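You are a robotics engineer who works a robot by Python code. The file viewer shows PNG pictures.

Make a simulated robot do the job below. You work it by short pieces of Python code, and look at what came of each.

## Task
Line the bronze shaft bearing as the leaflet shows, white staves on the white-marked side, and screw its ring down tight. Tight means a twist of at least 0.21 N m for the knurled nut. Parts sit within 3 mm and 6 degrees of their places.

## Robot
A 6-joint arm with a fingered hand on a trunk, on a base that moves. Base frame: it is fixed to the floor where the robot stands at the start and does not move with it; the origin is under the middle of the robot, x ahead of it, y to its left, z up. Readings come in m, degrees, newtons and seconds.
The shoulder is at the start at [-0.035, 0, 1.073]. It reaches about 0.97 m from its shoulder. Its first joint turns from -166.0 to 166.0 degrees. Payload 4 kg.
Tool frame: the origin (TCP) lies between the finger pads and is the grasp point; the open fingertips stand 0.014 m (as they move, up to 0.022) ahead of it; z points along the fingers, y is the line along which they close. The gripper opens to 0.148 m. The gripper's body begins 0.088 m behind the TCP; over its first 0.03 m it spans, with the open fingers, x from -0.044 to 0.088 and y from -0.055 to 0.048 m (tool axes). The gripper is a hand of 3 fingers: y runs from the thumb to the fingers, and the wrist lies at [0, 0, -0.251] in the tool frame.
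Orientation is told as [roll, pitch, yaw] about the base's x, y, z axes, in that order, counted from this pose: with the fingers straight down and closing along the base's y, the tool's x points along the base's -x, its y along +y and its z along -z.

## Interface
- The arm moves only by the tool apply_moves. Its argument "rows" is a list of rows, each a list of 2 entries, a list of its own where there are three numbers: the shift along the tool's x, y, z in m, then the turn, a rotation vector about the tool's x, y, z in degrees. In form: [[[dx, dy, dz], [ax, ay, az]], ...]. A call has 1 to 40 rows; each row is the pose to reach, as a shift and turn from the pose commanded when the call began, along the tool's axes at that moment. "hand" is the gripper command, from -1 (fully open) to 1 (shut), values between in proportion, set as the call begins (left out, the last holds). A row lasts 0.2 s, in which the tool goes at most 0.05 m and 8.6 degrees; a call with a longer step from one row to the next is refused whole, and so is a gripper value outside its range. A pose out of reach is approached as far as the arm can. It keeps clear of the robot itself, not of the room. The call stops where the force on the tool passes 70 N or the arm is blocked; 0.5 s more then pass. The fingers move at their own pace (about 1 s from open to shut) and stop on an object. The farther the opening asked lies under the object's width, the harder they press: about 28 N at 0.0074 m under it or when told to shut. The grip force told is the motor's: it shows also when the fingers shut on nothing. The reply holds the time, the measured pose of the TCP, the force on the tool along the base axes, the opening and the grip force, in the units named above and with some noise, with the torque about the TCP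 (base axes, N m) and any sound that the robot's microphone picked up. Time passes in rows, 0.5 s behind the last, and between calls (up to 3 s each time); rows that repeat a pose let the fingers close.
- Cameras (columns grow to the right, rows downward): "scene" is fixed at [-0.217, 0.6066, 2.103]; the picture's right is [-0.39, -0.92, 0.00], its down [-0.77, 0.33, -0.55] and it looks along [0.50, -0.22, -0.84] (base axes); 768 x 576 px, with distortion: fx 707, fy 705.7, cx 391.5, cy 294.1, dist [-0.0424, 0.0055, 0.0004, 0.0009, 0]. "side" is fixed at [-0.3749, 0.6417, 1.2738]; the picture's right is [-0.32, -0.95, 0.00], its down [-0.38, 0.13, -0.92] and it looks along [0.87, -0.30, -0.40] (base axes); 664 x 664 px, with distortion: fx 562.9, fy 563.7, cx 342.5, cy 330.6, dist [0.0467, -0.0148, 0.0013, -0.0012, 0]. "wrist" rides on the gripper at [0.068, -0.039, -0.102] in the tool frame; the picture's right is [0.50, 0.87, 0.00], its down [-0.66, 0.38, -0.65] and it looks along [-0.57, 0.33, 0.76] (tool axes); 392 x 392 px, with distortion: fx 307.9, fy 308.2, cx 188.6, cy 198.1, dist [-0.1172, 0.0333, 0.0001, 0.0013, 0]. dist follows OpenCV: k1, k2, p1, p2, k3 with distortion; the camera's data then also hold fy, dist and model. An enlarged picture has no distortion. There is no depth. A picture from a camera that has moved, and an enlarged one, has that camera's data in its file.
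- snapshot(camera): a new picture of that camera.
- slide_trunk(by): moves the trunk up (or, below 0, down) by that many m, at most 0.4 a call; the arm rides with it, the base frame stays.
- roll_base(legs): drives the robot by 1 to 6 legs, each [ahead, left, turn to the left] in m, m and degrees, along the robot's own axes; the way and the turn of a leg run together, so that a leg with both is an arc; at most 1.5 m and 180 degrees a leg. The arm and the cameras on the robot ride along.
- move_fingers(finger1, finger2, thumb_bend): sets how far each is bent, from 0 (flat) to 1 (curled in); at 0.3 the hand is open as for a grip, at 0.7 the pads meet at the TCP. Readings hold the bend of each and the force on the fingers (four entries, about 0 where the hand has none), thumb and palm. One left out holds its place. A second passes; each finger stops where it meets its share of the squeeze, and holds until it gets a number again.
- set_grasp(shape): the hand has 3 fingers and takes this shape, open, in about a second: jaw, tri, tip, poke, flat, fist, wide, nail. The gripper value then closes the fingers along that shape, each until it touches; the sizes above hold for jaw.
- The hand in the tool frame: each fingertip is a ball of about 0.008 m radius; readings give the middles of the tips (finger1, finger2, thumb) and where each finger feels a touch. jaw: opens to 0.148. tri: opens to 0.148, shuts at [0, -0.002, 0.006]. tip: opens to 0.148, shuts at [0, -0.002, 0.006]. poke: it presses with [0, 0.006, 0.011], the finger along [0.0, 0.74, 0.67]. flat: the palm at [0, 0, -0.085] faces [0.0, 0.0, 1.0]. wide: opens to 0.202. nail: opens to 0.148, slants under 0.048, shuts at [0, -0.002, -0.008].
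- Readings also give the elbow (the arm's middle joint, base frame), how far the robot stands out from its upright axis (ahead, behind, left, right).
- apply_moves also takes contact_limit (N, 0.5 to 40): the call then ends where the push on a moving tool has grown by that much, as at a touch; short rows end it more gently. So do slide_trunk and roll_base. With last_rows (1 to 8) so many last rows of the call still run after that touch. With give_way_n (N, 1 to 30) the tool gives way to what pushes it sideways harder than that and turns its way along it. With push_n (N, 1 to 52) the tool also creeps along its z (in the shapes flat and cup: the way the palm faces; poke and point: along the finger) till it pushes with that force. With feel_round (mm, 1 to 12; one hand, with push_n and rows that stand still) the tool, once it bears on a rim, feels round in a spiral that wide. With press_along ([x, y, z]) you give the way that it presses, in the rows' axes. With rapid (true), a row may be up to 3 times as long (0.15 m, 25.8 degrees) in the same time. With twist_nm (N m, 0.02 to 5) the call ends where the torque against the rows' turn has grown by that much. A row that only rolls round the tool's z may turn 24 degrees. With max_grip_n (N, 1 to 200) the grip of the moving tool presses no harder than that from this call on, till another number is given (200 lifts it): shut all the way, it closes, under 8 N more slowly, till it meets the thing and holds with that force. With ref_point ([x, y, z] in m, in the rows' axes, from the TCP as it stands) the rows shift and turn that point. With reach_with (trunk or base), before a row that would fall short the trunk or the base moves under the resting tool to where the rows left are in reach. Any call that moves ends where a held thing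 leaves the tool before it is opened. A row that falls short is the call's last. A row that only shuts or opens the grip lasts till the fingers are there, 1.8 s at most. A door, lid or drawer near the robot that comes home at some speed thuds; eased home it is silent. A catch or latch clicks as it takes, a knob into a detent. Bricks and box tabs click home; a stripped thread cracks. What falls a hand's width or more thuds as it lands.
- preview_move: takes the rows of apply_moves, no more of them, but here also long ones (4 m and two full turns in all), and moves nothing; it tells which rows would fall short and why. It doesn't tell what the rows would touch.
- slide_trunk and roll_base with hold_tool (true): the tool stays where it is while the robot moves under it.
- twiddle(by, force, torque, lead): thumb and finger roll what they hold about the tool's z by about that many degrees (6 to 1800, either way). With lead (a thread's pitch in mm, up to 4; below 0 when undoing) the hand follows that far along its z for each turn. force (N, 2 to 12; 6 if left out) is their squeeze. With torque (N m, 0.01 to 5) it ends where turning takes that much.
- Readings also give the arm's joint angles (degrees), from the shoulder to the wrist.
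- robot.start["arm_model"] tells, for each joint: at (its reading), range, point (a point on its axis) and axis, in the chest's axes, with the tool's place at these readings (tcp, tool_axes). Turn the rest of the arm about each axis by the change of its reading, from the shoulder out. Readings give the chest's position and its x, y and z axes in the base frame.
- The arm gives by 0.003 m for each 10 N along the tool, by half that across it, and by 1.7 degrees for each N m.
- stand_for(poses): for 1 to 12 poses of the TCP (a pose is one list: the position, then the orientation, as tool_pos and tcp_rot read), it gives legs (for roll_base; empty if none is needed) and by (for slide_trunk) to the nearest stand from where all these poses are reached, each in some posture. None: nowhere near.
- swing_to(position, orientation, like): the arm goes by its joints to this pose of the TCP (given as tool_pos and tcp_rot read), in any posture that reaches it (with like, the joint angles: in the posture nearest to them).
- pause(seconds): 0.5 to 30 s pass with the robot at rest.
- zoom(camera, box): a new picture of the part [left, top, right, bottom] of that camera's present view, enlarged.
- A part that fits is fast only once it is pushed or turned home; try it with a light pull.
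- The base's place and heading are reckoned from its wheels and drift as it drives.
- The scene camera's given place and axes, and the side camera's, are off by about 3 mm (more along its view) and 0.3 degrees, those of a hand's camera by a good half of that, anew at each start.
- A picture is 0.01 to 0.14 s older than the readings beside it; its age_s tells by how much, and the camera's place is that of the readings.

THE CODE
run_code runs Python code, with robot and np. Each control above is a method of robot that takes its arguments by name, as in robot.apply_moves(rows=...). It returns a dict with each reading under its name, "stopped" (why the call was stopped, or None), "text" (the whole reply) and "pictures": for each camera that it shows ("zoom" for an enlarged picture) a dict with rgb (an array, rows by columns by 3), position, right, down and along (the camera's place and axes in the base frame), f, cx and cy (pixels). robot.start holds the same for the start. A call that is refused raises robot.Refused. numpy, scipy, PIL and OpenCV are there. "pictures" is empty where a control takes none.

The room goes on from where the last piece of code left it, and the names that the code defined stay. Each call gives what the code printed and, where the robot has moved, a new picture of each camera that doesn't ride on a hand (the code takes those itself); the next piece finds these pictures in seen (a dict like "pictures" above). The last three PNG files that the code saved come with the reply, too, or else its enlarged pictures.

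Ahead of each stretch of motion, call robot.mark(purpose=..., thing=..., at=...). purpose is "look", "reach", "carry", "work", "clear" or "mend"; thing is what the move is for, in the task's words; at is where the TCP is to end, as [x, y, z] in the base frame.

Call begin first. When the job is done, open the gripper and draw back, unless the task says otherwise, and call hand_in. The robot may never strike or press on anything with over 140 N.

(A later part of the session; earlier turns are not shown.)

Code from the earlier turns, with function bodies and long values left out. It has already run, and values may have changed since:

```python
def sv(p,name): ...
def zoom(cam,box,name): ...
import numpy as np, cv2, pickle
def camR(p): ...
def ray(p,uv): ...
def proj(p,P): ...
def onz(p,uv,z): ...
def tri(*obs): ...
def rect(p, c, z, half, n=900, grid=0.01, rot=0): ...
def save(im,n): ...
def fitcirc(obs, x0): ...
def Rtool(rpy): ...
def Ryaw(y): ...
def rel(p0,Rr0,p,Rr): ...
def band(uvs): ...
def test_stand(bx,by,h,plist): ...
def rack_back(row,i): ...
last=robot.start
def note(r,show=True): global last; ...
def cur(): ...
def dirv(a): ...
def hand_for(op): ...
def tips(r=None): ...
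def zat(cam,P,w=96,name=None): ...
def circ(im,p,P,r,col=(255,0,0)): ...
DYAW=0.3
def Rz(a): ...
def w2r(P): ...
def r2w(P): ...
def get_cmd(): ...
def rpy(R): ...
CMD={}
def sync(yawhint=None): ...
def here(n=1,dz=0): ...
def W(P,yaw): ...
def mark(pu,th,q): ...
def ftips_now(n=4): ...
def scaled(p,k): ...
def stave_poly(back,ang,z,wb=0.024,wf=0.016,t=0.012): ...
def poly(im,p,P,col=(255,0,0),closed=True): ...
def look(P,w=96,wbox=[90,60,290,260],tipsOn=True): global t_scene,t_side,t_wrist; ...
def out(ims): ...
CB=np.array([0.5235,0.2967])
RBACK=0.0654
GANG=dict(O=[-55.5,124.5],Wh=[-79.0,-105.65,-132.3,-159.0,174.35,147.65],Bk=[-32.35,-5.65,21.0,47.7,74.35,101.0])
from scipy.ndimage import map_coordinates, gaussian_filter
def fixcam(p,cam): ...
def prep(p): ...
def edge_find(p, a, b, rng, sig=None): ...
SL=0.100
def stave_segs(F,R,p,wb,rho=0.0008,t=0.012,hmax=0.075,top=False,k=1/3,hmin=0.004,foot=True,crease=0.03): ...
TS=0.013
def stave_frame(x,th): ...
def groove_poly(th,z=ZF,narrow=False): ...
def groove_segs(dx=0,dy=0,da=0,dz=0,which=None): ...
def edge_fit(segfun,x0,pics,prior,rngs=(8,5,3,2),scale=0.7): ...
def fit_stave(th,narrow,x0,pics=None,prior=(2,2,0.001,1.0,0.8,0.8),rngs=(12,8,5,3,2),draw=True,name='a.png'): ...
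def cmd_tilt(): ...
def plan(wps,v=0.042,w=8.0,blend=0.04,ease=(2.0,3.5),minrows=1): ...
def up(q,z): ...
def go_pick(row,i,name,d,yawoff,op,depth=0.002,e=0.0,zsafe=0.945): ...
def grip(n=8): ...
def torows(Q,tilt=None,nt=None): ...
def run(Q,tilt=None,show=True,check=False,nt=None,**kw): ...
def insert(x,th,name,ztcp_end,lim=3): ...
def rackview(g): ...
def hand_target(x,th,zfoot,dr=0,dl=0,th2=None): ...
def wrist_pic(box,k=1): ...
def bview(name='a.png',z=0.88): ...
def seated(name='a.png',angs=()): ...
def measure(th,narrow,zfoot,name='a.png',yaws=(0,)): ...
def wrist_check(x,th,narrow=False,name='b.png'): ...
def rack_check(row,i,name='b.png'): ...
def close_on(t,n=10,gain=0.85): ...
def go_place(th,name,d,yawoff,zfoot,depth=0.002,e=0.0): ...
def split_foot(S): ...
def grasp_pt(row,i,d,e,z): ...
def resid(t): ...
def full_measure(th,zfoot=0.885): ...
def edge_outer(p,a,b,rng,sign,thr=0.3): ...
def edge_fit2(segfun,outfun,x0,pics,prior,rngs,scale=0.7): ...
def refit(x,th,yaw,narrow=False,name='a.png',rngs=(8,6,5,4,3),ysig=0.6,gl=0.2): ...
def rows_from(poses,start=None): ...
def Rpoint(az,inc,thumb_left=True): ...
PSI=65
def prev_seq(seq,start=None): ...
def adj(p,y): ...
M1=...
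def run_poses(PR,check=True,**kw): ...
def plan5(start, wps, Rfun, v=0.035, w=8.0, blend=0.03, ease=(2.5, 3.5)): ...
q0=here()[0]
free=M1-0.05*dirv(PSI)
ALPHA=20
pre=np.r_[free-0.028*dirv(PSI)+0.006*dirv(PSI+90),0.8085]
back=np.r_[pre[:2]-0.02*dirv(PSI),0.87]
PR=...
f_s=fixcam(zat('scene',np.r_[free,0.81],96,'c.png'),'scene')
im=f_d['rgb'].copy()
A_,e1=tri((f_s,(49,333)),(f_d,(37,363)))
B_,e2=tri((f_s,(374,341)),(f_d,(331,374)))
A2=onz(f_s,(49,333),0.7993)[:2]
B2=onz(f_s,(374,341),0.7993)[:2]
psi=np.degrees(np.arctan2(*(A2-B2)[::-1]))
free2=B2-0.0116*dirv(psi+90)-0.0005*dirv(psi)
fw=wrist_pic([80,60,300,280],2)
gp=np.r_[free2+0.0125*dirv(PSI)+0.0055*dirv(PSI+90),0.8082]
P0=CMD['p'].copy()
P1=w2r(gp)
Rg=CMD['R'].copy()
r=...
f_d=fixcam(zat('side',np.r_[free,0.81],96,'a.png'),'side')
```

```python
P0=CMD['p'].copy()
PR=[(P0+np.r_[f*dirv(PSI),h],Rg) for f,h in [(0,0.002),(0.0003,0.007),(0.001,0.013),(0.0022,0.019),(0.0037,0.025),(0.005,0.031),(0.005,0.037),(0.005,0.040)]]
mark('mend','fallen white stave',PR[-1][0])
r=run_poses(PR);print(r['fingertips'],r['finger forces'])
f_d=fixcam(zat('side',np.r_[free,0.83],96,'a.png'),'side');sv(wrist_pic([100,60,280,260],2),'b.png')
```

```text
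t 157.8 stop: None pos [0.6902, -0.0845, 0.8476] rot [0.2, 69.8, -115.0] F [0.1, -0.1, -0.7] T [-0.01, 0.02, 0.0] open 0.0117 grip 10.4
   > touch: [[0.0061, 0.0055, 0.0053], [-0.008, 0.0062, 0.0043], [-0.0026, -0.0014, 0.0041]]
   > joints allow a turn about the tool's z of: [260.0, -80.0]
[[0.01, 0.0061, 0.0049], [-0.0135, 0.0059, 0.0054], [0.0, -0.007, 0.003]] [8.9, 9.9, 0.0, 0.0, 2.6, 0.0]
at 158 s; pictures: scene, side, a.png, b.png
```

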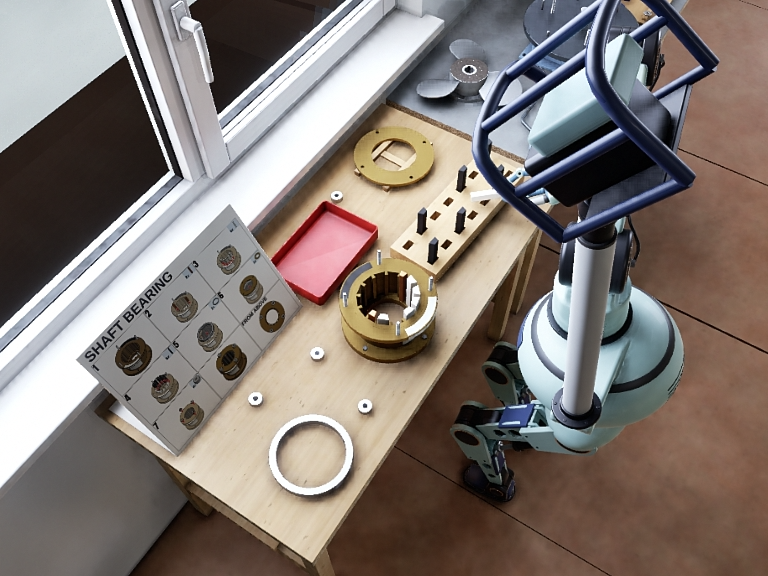

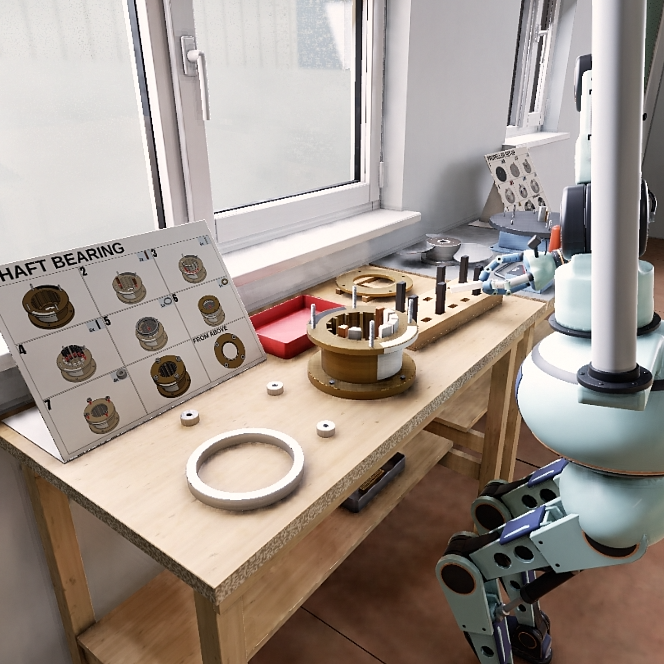

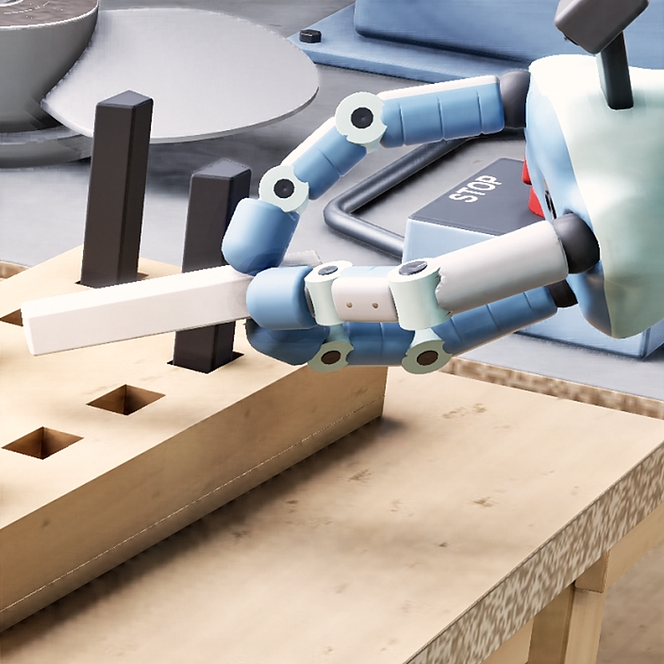

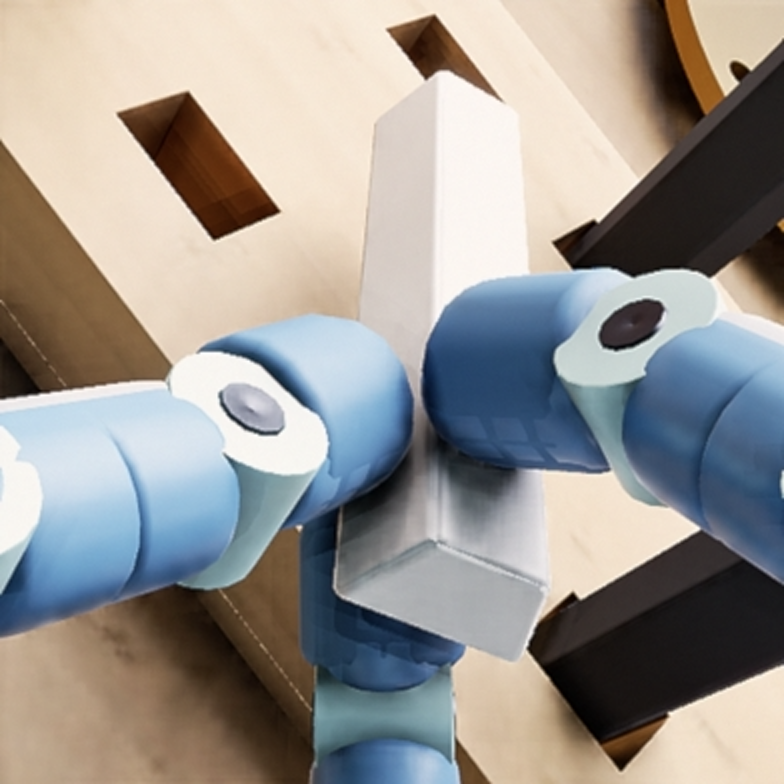

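```python
th=174.35
tgt=np.r_[CB+(RBACK-0.0065)*dirv(th)-0.0075*dirv(th+90),0.89+SL-0.014]
az1=th-180-DYAW
st=np.r_[CMD['p'],PSI-DYAW,ALPHA]
def mk(az1,inc):
    return plan5(st,[np.r_[w2r([0.675,-0.08,0.96]),PSI-DYAW,45],np.r_[w2r([0.60,0.08,1.02]),40,88],np.r_[w2r([tgt[0],tgt[1],1.02]),az1,inc],np.r_[w2r(tgt),az1,inc]],Rpoint,v=0.035,w=8,blend=[0.04,0.06,0.02],ease=(2.5,4))
PR=mk(az1,96);print(len(PR))
mark('mend','fallen white stave',PR[-1][0])
r=run_poses(PR);CMD['yaw']=az1-180;print(r['fingertips'],r['finger forces'],r['joint angles'])
if not r['stopped']:
    pa=fixcam(zat('scene',np.r_[tgt[:2],0.925],100),'scene');pb=fixcam(zat('side',np.r_[tgt[:2],0.93],104),'side')
    x=measure(th,False,0.89,yaws=(-4,0,4)); y=wrist_check(x,th); x2=refit(x,th,(2*y[2]+x[3])/3,ysig=1.2,rngs=(10,8,6,4,3))
```

```text
22
t 162.5 stop: None pos [0.4679, 0.3036, 0.9755] rot [-0.2, -6.1, 173.9] F [0.3, -0.3, 0.2] T [-0.02, 0.02, -0.01] open 0.0118 grip 10.3
   > touch: [[0.0069, 0.0067, 0.0059], [-0.0078, 0.0063, 0.0042], [-0.0019, -0.0008, 0.0047]]
   > joints allow a turn about the tool's z of: [10.0, -330.0]
[[0.01, 0.0063, 0.0044], [-0.0128, 0.0058, 0.0049], [-0.0009, -0.0071, 0.0045]] [10.2, 10.5, 0.0, 0.1, 0.7, 0.0] [-27.7, 0.5, 0.0, 124.5, 1.7, 48.1, 160.4]
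stave: foot r 0.88 l -0.39 z 0.8899 yaw -0.9 top r -0.74 l 3.61 (42, 0.3)
wrist: shift [ 1.6663 -0.7957] yaw 3.0 inset -0.19 (10, 0.12)
refit: foot r 1.18 l -0.33 z 0.8908 yaw 0.9 top r 0.13 l 3.56 glare 0.25 (52, 0.51) foot edges met ['10/10', '5/10']
at 163 s; pictures: scene, side, b.png, a.png
```

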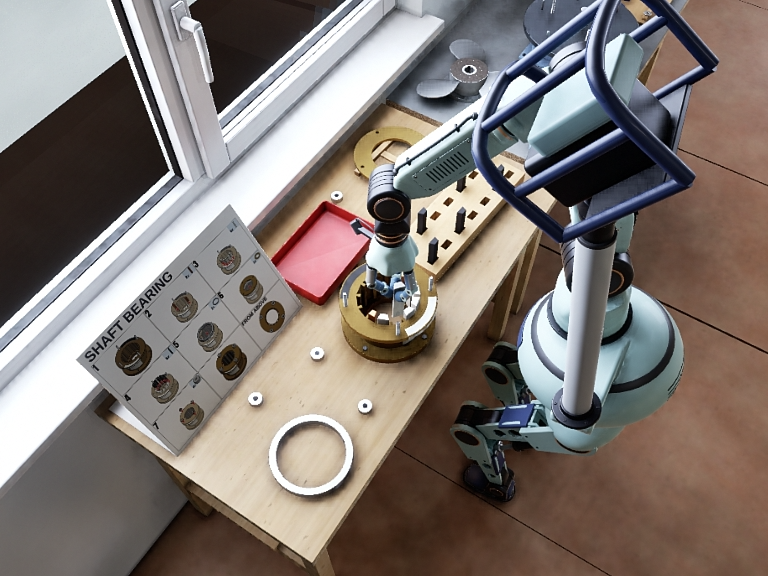

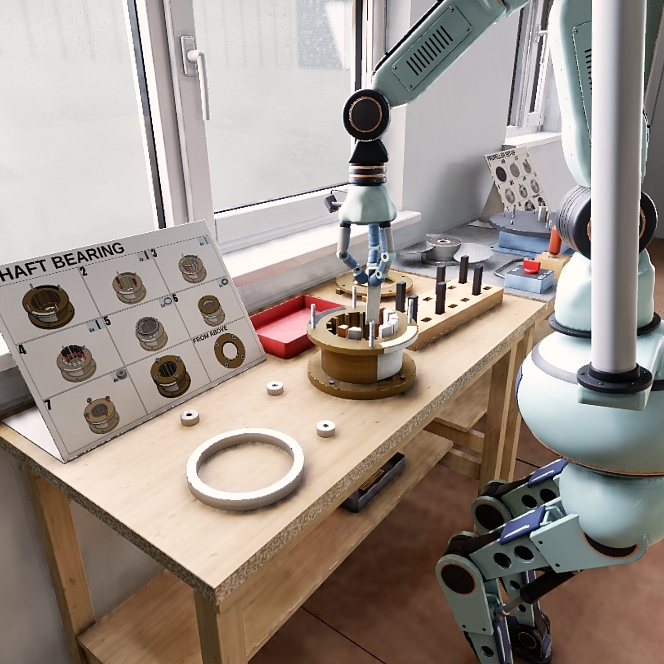

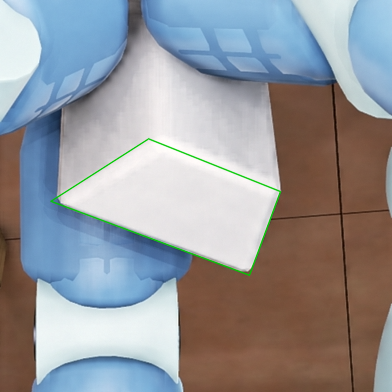

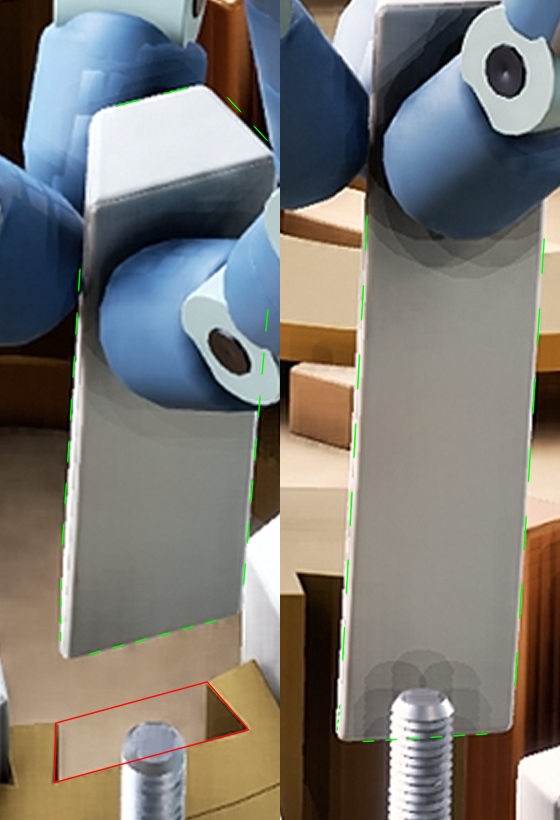

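```python
x2[3]=0.8;x2[0]=1.1
r=insert(x2,th,'white stave',0.901,lim=4)
bview()
```

```text
t 166.7 stop: None pos [0.4711, 0.3046, 0.9019] rot [2.3, -5.4, 172.8] F [0.3, 0.0, -0.1] T [0.03, 0.02, 0.02] open 0.0119 grip 9.7
   > touch: [[0.0066, 0.0062, 0.0052], [-0.0072, 0.0062, 0.0038], [-0.0025, -0.0004, 0.0045]]
   > joints allow a turn about the tool's z of: [10.0, -330.0]
tilt [-1.5593  5.6699] foot ends at 0.8161437439727833 [10.1, 10.5, 0.0, 0.1, 0.9, 0.0]
at 167 s; pictures: scene, side, a.png
```

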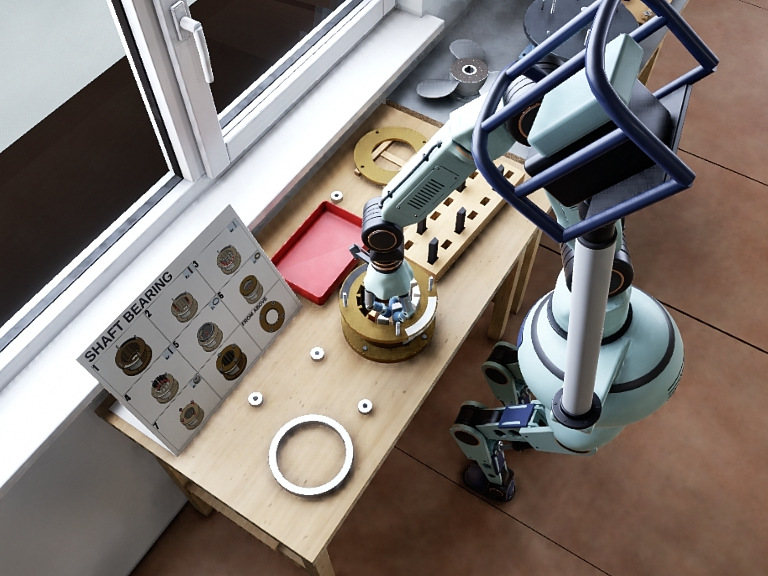

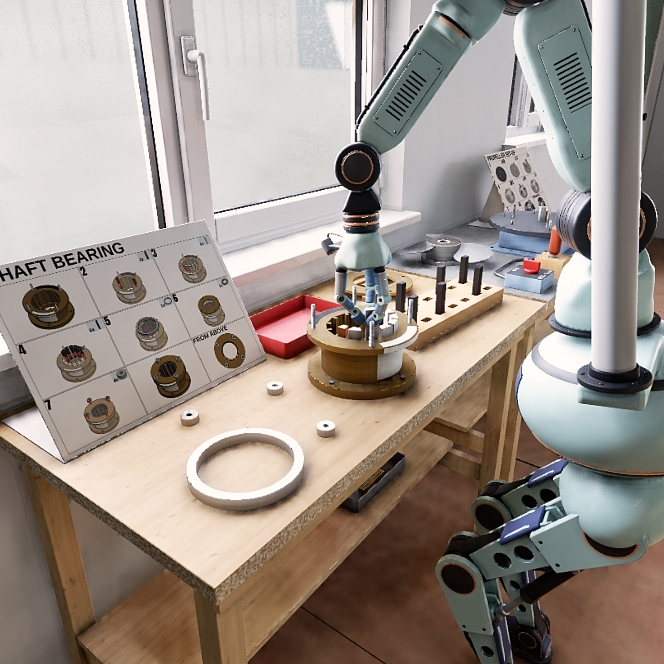

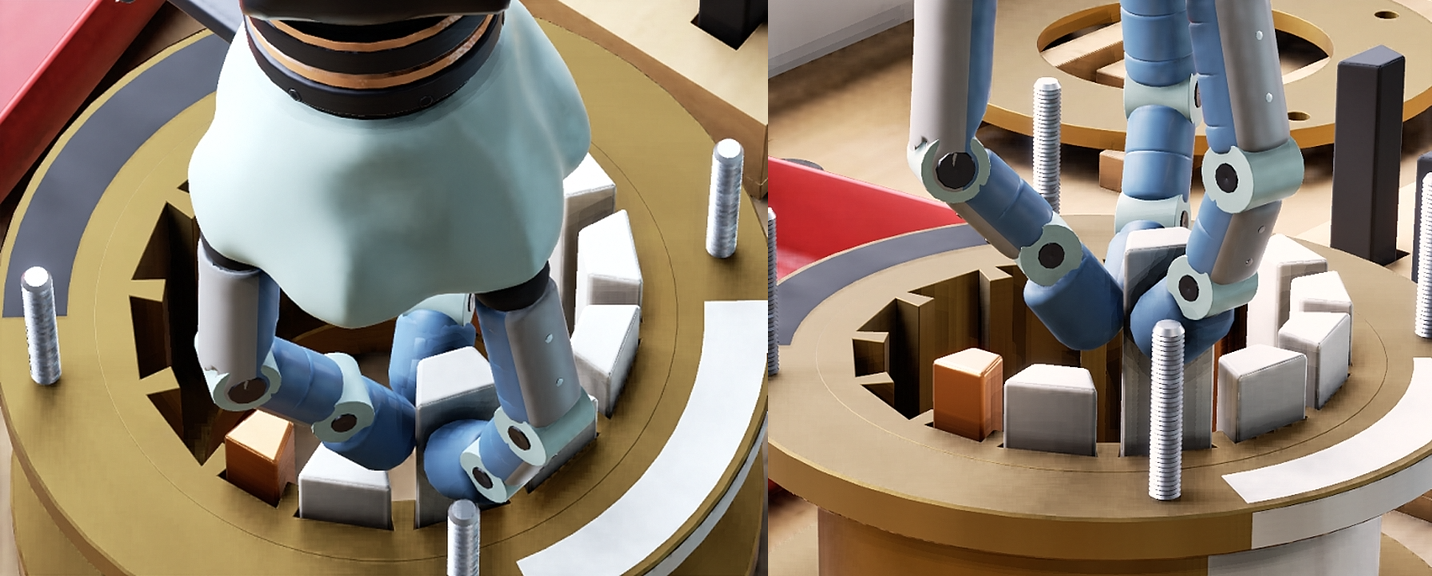

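```python
def cycle(row,i,th,mirror,zf=0.884,angs=None):
    s=1 if mirror else -1; yo=-180 if mirror else 0
    g=go_pick(row,i,'black stave',0.0065,yo,0.033,depth=0.007,e=s*0.0058)
    if last['stopped']: return None
    if angs: seated('c.png',angs=angs)
    t=rack_check(row,i);d=resid(t);print('off centre',d[:2])
    if np.linalg.norm(d[:2])>3.5: print('too far off'); return None
    r=close_on(d)
    ff=r['finger forces']
    if min(ff[:2])<4 or not 0.008<r['opening']<0.0145: print('odd grip'); return None
    r=go_place(th,'black stave',0.0065,yo+(1.5 if mirror else -3),zf,depth=0.008,e=s*0.007)
    if r['stopped']: return None
    x=measure(th,False,zf+0.001,yaws=(-4,0,4)); y=wrist_check(x,th); return refit(x,th,(y[2]+x[3])/2,ysig=1.2,rngs=(10,8,6,4,3),gl=0.0)
th=47.7
x2=cycle('f',6,th,True,0.876,angs=GANG['Wh'])
```

```text
t 171.3 stop: None pos [0.8376, -0.1073, 0.8618] rot [0.0, -0.4, -150.5] F [0.2, 0.1, 0.6] T [0.02, 0.0, 0.01] open 0.0334 grip 0.1
   > joints allow a turn about the tool's z of: [120.0, -210.0]
21 rows; aim [   0.8379   -0.1058    0.861  -150.5382] [[0.0211, 0.012, 0.0058], [-0.0215, 0.0123, 0.006], [0.0001, -0.0242, 0.0064]]
wrist sees the stave shifted (tool frame, mm) [0.8502 0.7175] yaw -0.6 (10, 0.34)
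off centre [-0.6498  0.7253]
t 173.6 stop: None pos [0.8377, -0.1073, 0.8616] rot [0.0, -0.4, -150.5] F [-0.9, 0.7, -0.3] T [-0.01, 0.02, -0.03] open 0.0097 grip 10.5
   > mean force: [0.14, -0.06, 0.12]
   > touch: [[0.0077, 0.0048, 0.0061], [-0.0057, 0.0055, 0.0064], [0.0019, -0.003, 0.0038]]
   > joints allow a turn about the tool's z of: [120.0, -210.0]
[[0.0126, 0.006, 0.0065], [-0.0112, 0.0044, 0.0064], [0.0, -0.0081, 0.0042]] [10.4, 9.5, 0.1, 0.0, 5.0, 0.1]
t 178.5 stop: None pos [0.5604, 0.3361, 0.9681] rot [-0.1, -0.1, -131.2] F [-0.8, 1.2, 0.2] T [0.03, -0.01, -0.02] open 0.0094 grip 10.3
   > touch: [[0.0083, 0.0069, 0.0061], [-0.0061, 0.0056, 0.0054], [0.0025, -0.0023, 0.005]]
   > joints allow a turn about the tool's z of: [70.0, -270.0]
22 rows; aim [   0.561     0.3374    0.9675 -131.1   ] [[0.0122, 0.007, 0.0064], [-0.0104, 0.0051, 0.006], [0.0, -0.0081, 0.0042]] [12.0, 11.1, 0.0, 0.0, 1.9, 0.0]
stave: foot r -2.81 l 1.58 z 0.8776 yaw -3.1 top r -0.02 l -2.47 (38, 0.13)
wrist: shift [2.4659 0.6298] yaw 1.6 inset 0.18 (11, 0.25)
refit: foot r -2.71 l 1.30 z 0.8776 yaw -2.6 top r 0.01 l -2.44 glare 0.05 (46, 0.24) foot edges met ['4/8', '8/8']
at 178 s; pictures: scene, side, c.png, b.png, a.png
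```

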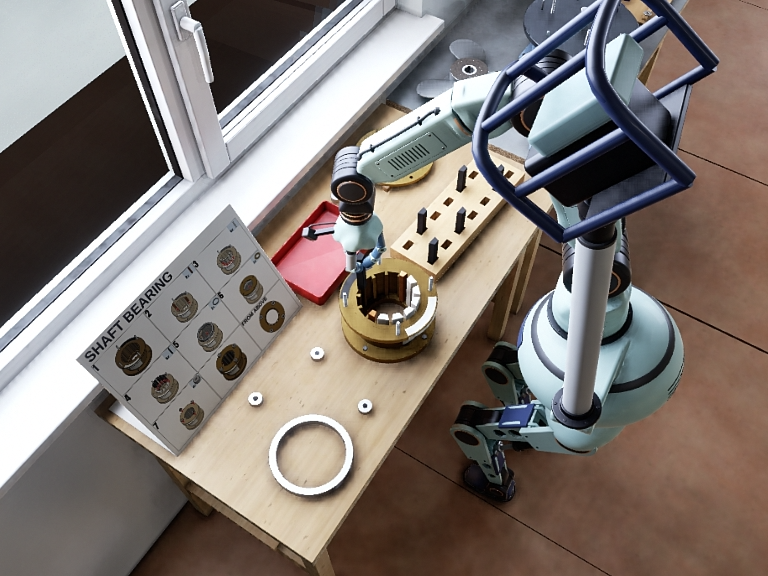

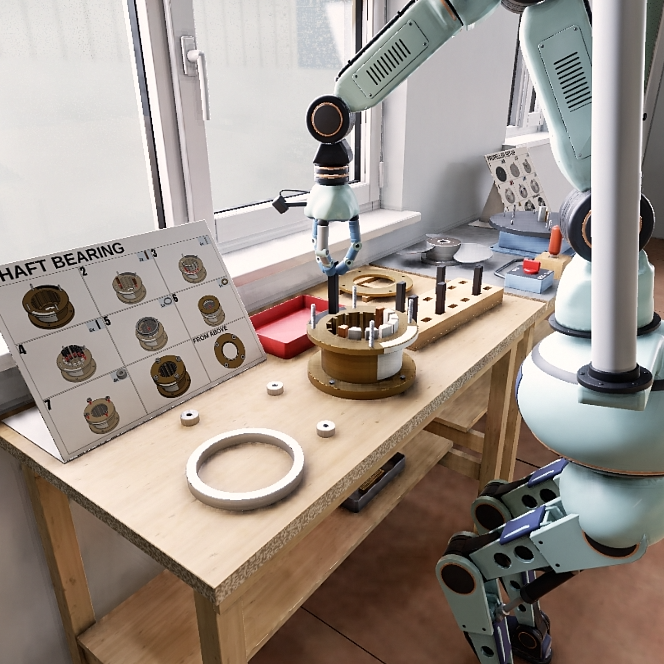

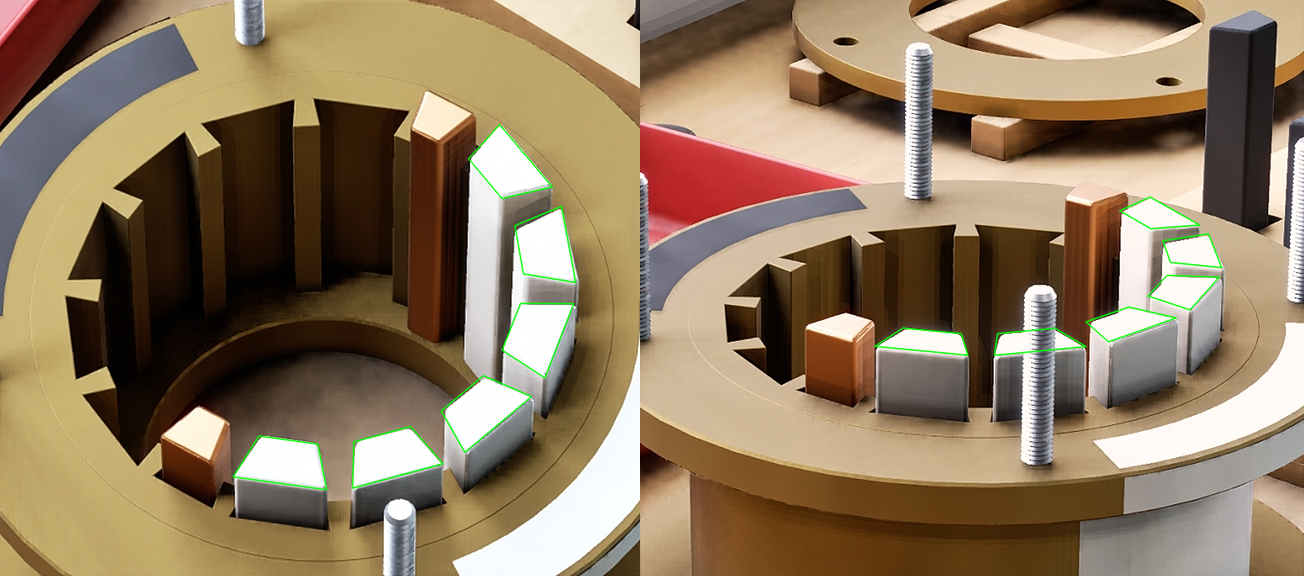

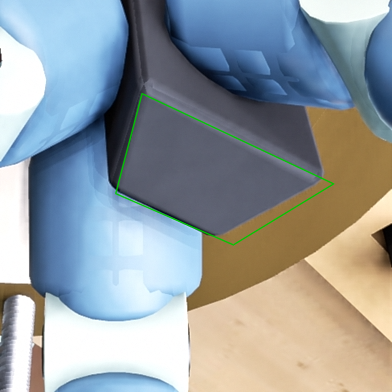

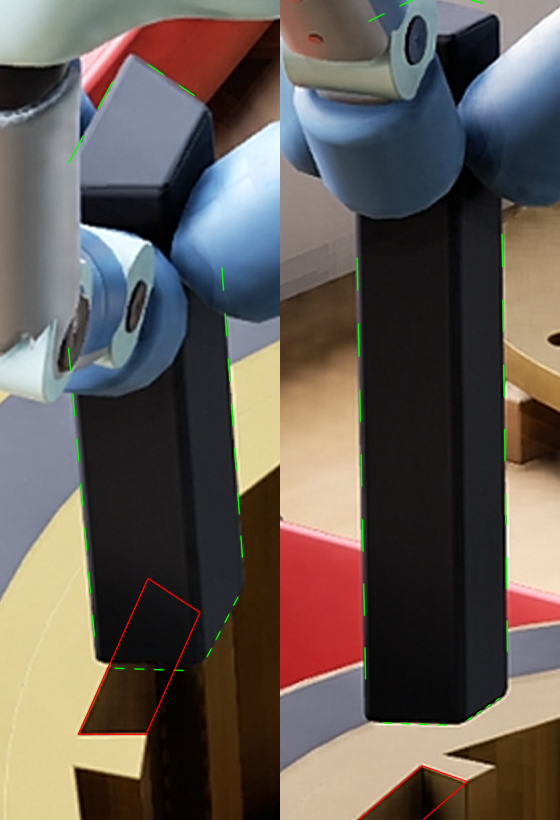

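```python
DARK=True
def prep(p):
    if '_g' not in p:
        if DARK:
            a=np.log(p['rgb'].astype(np.float32)+10)*55; L=a.mean(2); p['_g']=[gaussian_filter(L,0.9),gaussian_filter(1.5*(a[...,0]-a[...,2]),1.1),gaussian_filter(1.5*(a[...,1]-L),1.1)]
        else:
            lab=cv2.cvtColor(p['rgb'],cv2.COLOR_RGB2LAB).astype(np.float32); lab[...,1:]*=1.5
            p['_g']=[gaussian_filter(lab[...,c],0.8) for c in range(3)]
    return p['_g']
def footview(x,th,name='b.png',k=4):
    F,R=stave_frame(x,th);ims=[]
    for c,w_ in (('scene',96),('side',100)):
        p=fixcam(zat(c,np.r_[CB+0.06*dirv(th),x[2]+0.04],w_),c);q=scaled(p,k);im=(255*(q['rgb']/255.)**0.5).astype(np.uint8)
        S=stave_segs(F,R,p,0.024,0.0007,TS,0.03,False,k=0.34,crease=0)[0]
        for a,b in proj(q,S):
            m=(a+b)/2;a=m+(a-m)*.4;b=m+(b-m)*.4
            cv2.line(im,tuple(np.round(a*16).astype(int)),tuple(np.round(b*16).astype(int)),(0,255,0),1,cv2.LINE_AA,4)
        u,v=proj(q,F).astype(int);ims.append(im[v-200:v+160,u-220:u+220])
    save(np.hstack(ims),name)
x=measure(th,False,0.877,yaws=(-3,0,3)); x3=refit(x,th,x[3],ysig=1.5,rngs=(6,5,4,3),gl=0.0); footview(x3,th)
```

```text
stave: foot r -2.36 l 0.42 z 0.8773 yaw -2.7 top r 0.14 l -2.73 (39, 0.25)
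refit: foot r -2.59 l 0.52 z 0.8772 yaw -3.9 top r 0.50 l -2.88 glare -0.05 (49, 0.33) foot edges met ['5/8', '8/8']
at 178 s; pictures: a.png, b.png
```

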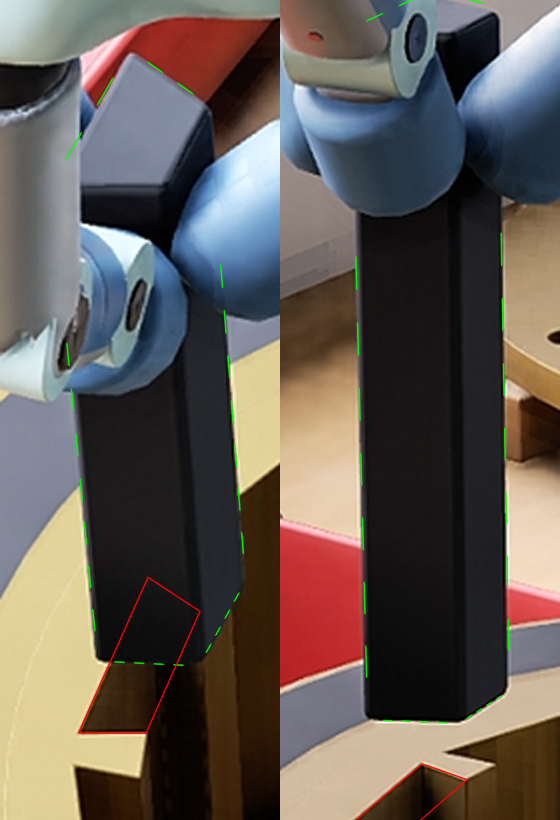

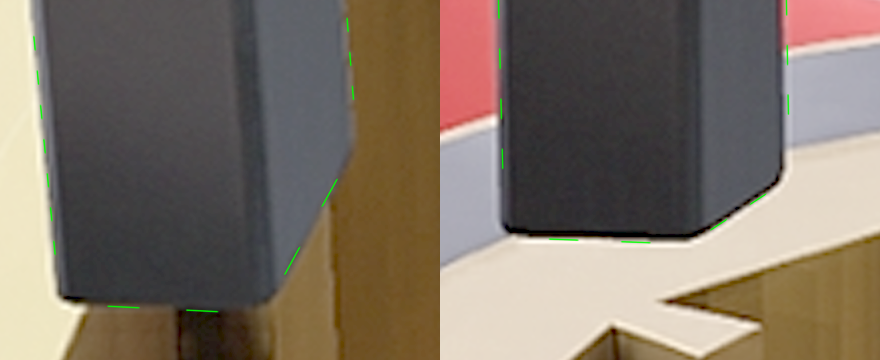

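```python
def wrist_check(x,th,narrow=False,name='b.png'):
    F,R=stave_frame(x,th); top=F+R[:,2]*SL-[0,0,0.003]
    p0_=wrist_pic([96,96,296,296]); u,v=proj(p0_,top)*200/392+96
    p=wrist_pic([int(u-50),int(v-50),int(u+50),int(v+50)])
    def P4(y):
        m=y[3]/1e3; xx=np.array(x[:6],float);xx[3]=y[2];R=stave_frame(xx,th)[1]
        L=stave_poly(np.array([0.0065-m,0]),0,0,0.024-2.8*m,0.0152-1.4*m,0.013-2*m)
        return L@R.T+top+np.r_[y[0]/1e3*dirv(th)+y[1]/1e3*dirv(th+90),0]
    def sf(y,k):
        P=P4(y);S=[]
        for j,n in enumerate((6,3,4,3)):
            A,B=P[j],P[(j+1)%4];f=np.linspace(0.1,0.9,n+1);S+=[[A+(B-A)*a,A+(B-A)*b] for a,b in zip(f[:-1],f[1:])]
        return proj(p,np.array(S))
    best=[]
    for dx,dy in ((0,0),(1.5,1.5),(-1.5,1.5),(1.5,-1.5),(-1.5,-1.5)):
        y,M,inf=edge_fit(sf,[dx,dy,x[3],0.1],[p],[2,2,4,0.2],rngs=(14,8,5,4,3))
        S=sf(y,0);sc=sum(min(e[3],25) for e in M[0] if abs((S[e[0]].mean(0)-e[1])@e[2])<1.5);best.append((-sc,y,inf))
    _,y,inf=min(best,key=lambda b:b[0])
    im=p['rgb'].copy();poly(im,p,P4(y),(0,200,0));save(im,name);print('wrist: shift',y[:2],'yaw %.1f inset %.2f'%(y[2],y[3]),inf);return y
y=wrist_check(x,th)
def refit2(x,th,yaw,ysig=0.8):
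    x,inf,pics=fit_stave(th,False,np.r_[x[:3],yaw,x[4:6]],None,prior=(2,2,0.002,ysig,1.5,1.5),rngs=(5,3,2),draw=False)
    print('final: foot r %.2f l %.2f z %.4f yaw %.1f top r %.2f l %.2f'%tuple(x),inf); return x
x4=refit2(x,th,(y[2]+x[3])/2);footview(x4,th,'a.png')
```

```text
wrist: shift [1.863  1.9814] yaw -2.2 inset 0.42 (13, 0.15)
final: foot r -2.36 l 0.43 z 0.8773 yaw -2.6 top r 0.14 l -2.74 (39, 0.25)
at 178 s; pictures: b.png, a.png
```

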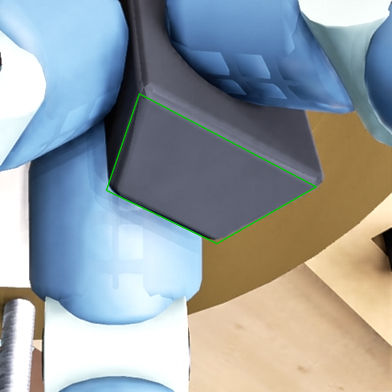

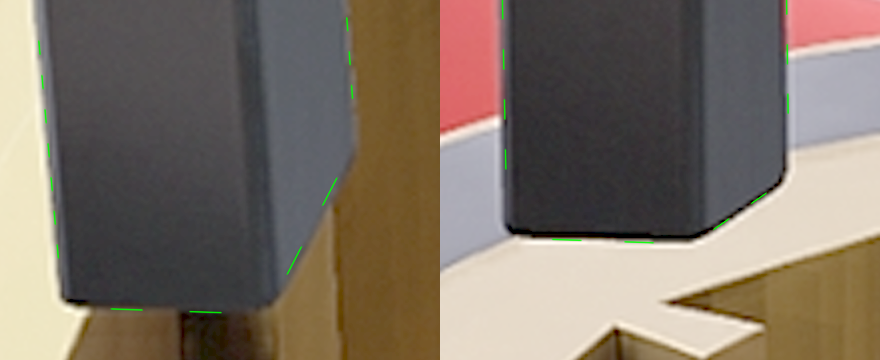

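```python
def cycle(row,i,th,mirror,zf=0.884,angs=None):
    s=1 if mirror else -1; yo=-180 if mirror else 0
    g=go_pick(row,i,'black stave',0.0065,yo,0.033,depth=0.007,e=s*0.0058)
    if last['stopped']: return None
    if angs: seated('c.png',angs=angs)
    t=rack_check(row,i);d=resid(t);print('off centre',d[:2])
    if np.linalg.norm(d[:2])>3.5: print('too far off'); return None
    r=close_on(d)
    ff=r['finger forces']
    if min(ff[:2])<4 or not 0.008<r['opening']<0.0145: print('odd grip'); return None
    r=go_place(th,'black stave',0.0065,yo+(2.5 if mirror else -3),zf,depth=0.008,e=s*0.007)
    if r['stopped']: return None
    x=measure(th,False,zf+0.001,yaws=(-4,0,4)); y=wrist_check(x,th); x=refit2(x,th,(y[2]+x[3])/2); footview(x,th,'a.png'); return x
x4[1]-=0.15;x4[3]=-2.3
r=insert(x4,th,'black stave',0.882,lim=4)
if not r['stopped']:
    th=74.35; x2=cycle('n',5,th,True,0.884,angs=[47.7])
else: bview()
```

```text
t 183.2 stop: None pos [0.5592, 0.3387, 0.8823] rot [1.9, 1.5, -128.7] F [-1.7, -1.2, 0.1] T [-0.02, 0.02, -0.01] open 0.0086 grip 9.8
   > touch: [[0.0075, 0.0073, 0.006], [-0.0067, 0.0056, 0.0061], [0.002, -0.0021, 0.0051]]
   > joints allow a turn about the tool's z of: [60.0, -280.0]
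tilt [-0.0296 -2.2463] foot ends at 0.7915006348352831 [11.8, 12.4, 0.0, 0.1, 2.3, 0.0]
t 187.3 stop: None pos [0.7507, -0.0932, 0.8597] rot [-0.1, -0.1, -150.6] F [-1.1, 0.0, 0.5] T [0.0, 0.0, 0.04] open 0.0334 grip 0.1
   > joints allow a turn about the tool's z of: [130.0, -210.0]
19 rows; aim [   0.7505   -0.0925    0.861  -150.5382] [[0.0208, 0.0122, 0.0058], [-0.0207, 0.0123, 0.0052], [0.0, -0.0235, 0.0064]]
wrist sees the stave shifted (tool frame, mm) [0.4843 0.608 ] yaw -0.4 (6, 0.32)
off centre [-1.0157  0.6159]
t 189.0 stop: None pos [0.7497, -0.095, 0.8614] rot [-0.1, 0.0, -150.6] F [0.1, 0.1, -0.2] T [-0.02, 0.02, -0.02] open 0.0114 grip 9.7
   > mean force: [0.14, -0.14, 0.13]
   > touch: [[0.008, 0.007, 0.0049], [-0.006, 0.0073, 0.0047], [0.0022, -0.0017, 0.0049]]
   > joints allow a turn about the tool's z of: [130.0, -210.0]
[[0.0138, 0.0067, 0.0052], [-0.0122, 0.006, 0.005], [0.0002, -0.0082, 0.0045]] [4.5, 4.0, 0.1, 0.0, 2.5, 0.0]
t 193.7 stop: None pos [0.5355, 0.3478, 0.9754] rot [-0.1, 0.2, -103.7] F [0.3, 0.2, -0.8] T [-0.04, 0.0, -0.02] open 0.0104 grip 9.7
   > touch: [[0.0084, 0.0077, 0.0042], [-0.0056, 0.0059, 0.0055], [0.0018, -0.0001, 0.0051]]
   > joints allow a turn about the tool's z of: [90.0, -250.0]
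21 rows; aim [   0.5358    0.3479    0.9755 -103.45  ] [[0.013, 0.0074, 0.0056], [-0.0103, 0.0058, 0.0054], [0.0002, -0.0066, 0.0048]] [11.1, 10.4, 0.1, 0.1, 1.3, 0.0]
stave: foot r -0.64 l 3.58 z 0.8872 yaw -3.9 top r 0.74 l 0.48 (38, 0.38)
wrist: shift [ 2.5501 -2.0992] yaw 0.6 inset 0.32 (12, 0.25)
final: foot r -0.98 l 3.22 z 0.8872 yaw -1.5 top r 0.39 l 1.10 (37, 0.26)
at 194 s; pictures: scene, side, c.png, b.png, a.png
```

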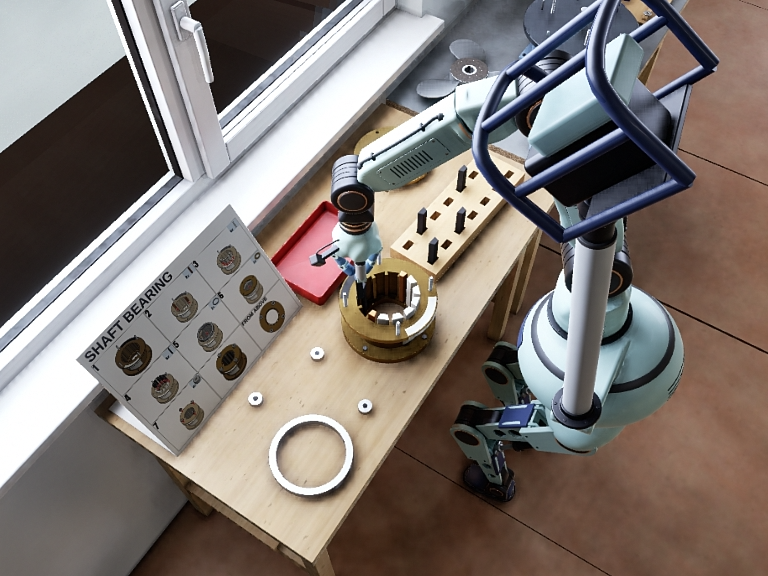

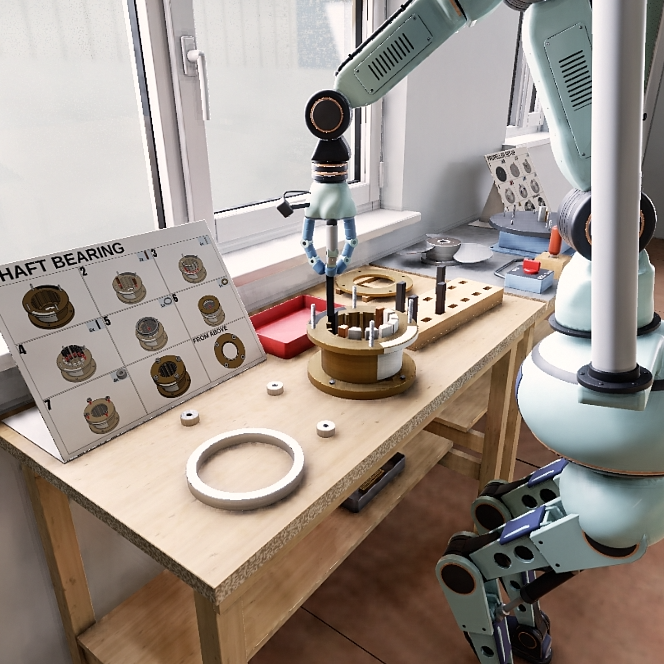

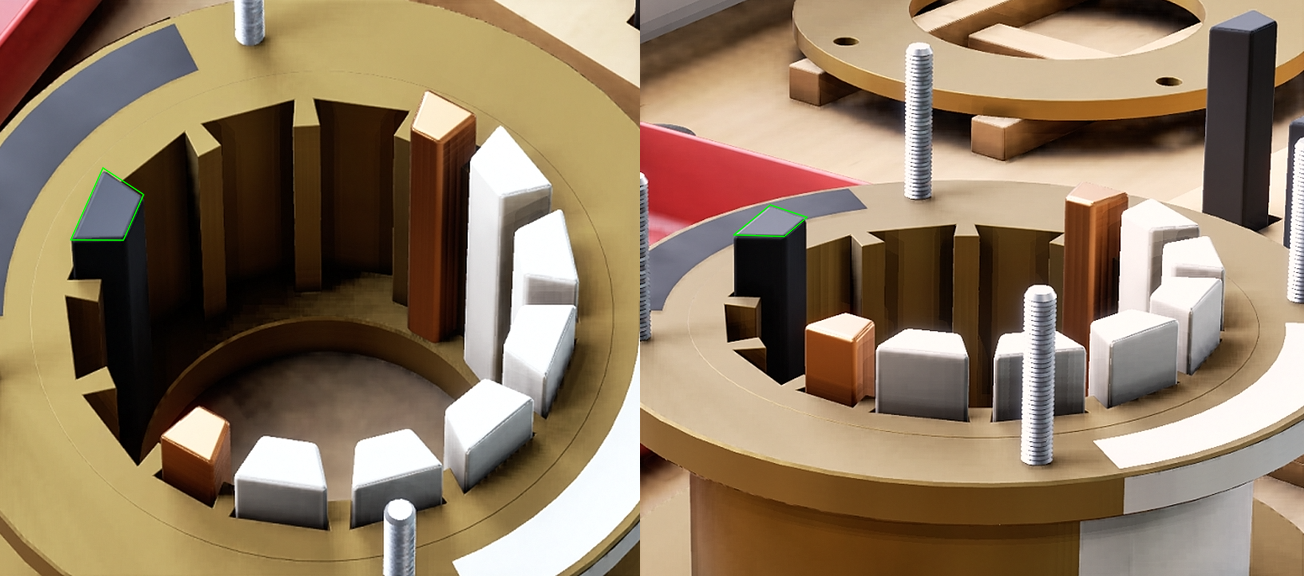

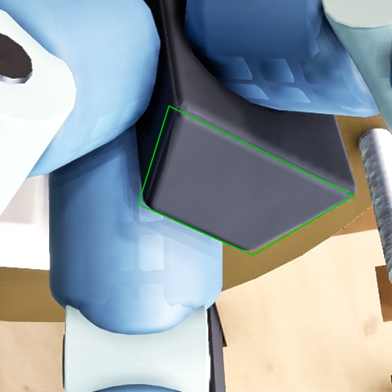

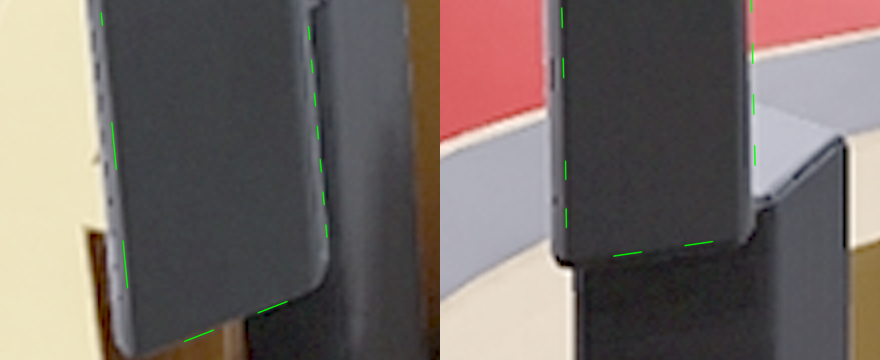

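```python
xs=x2.copy();xs[0]+=0.5;xs[4]+=0.5
x3=refit(xs,th,-0.5,ysig=1.0,rngs=(6,5,4,3),gl=0.1); footview(x3,th)
```

```text
refit: foot r -0.33 l 3.26 z 0.8874 yaw -0.9 top r 0.75 l 0.92 glare 0.26 (49, 0.32) foot edges met ['7/10', '9/10']
at 194 s; pictures: a.png, b.png
```

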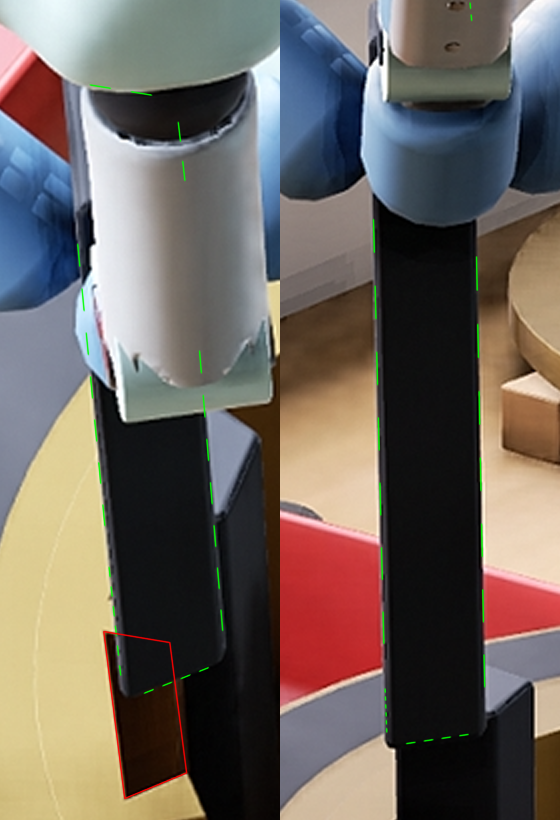

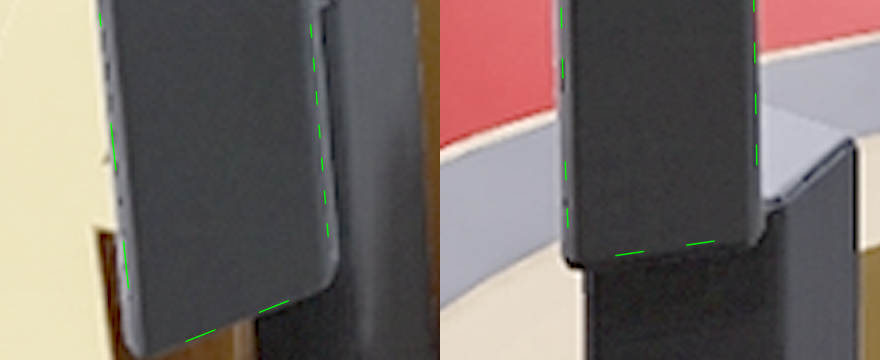

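```python
import inspect
x3b=x3.copy(); x3b[1]=3.35
r=insert(x3b,74.35,'black stave',0.890,lim=4)
bview()
```

```text
t 197.1 stop: stopped in row 15: the force on the tool changed by as much as was asked; the commanded pose now lies on the row's line, as far along as the tool got pos [0.5347, 0.3468, 0.9284] rot [1.3, 0.5, -102.6] F [-2.0, 0.9, -1.5] T [-0.02, 0.07, 0.01] open 0.0081 grip 9.7
   > touch: [[0.0075, 0.0071, 0.0049], [-0.006, 0.0061, 0.0052], [0.0022, -0.001, 0.0053]]
   > joints allow a turn about the tool's z of: [90.0, -250.0]
   > stopped in row 15: the force on the tool changed by as much as was asked; the commanded pose now lies on the row's line, as far along as the tool got
tilt [ 0.2366 -1.5051] foot ends at 0.8412490485730602 [10.8, 9.5, 0.1, 0.0, 1.8, 0.1]
at 197 s; pictures: scene, side, a.png
```

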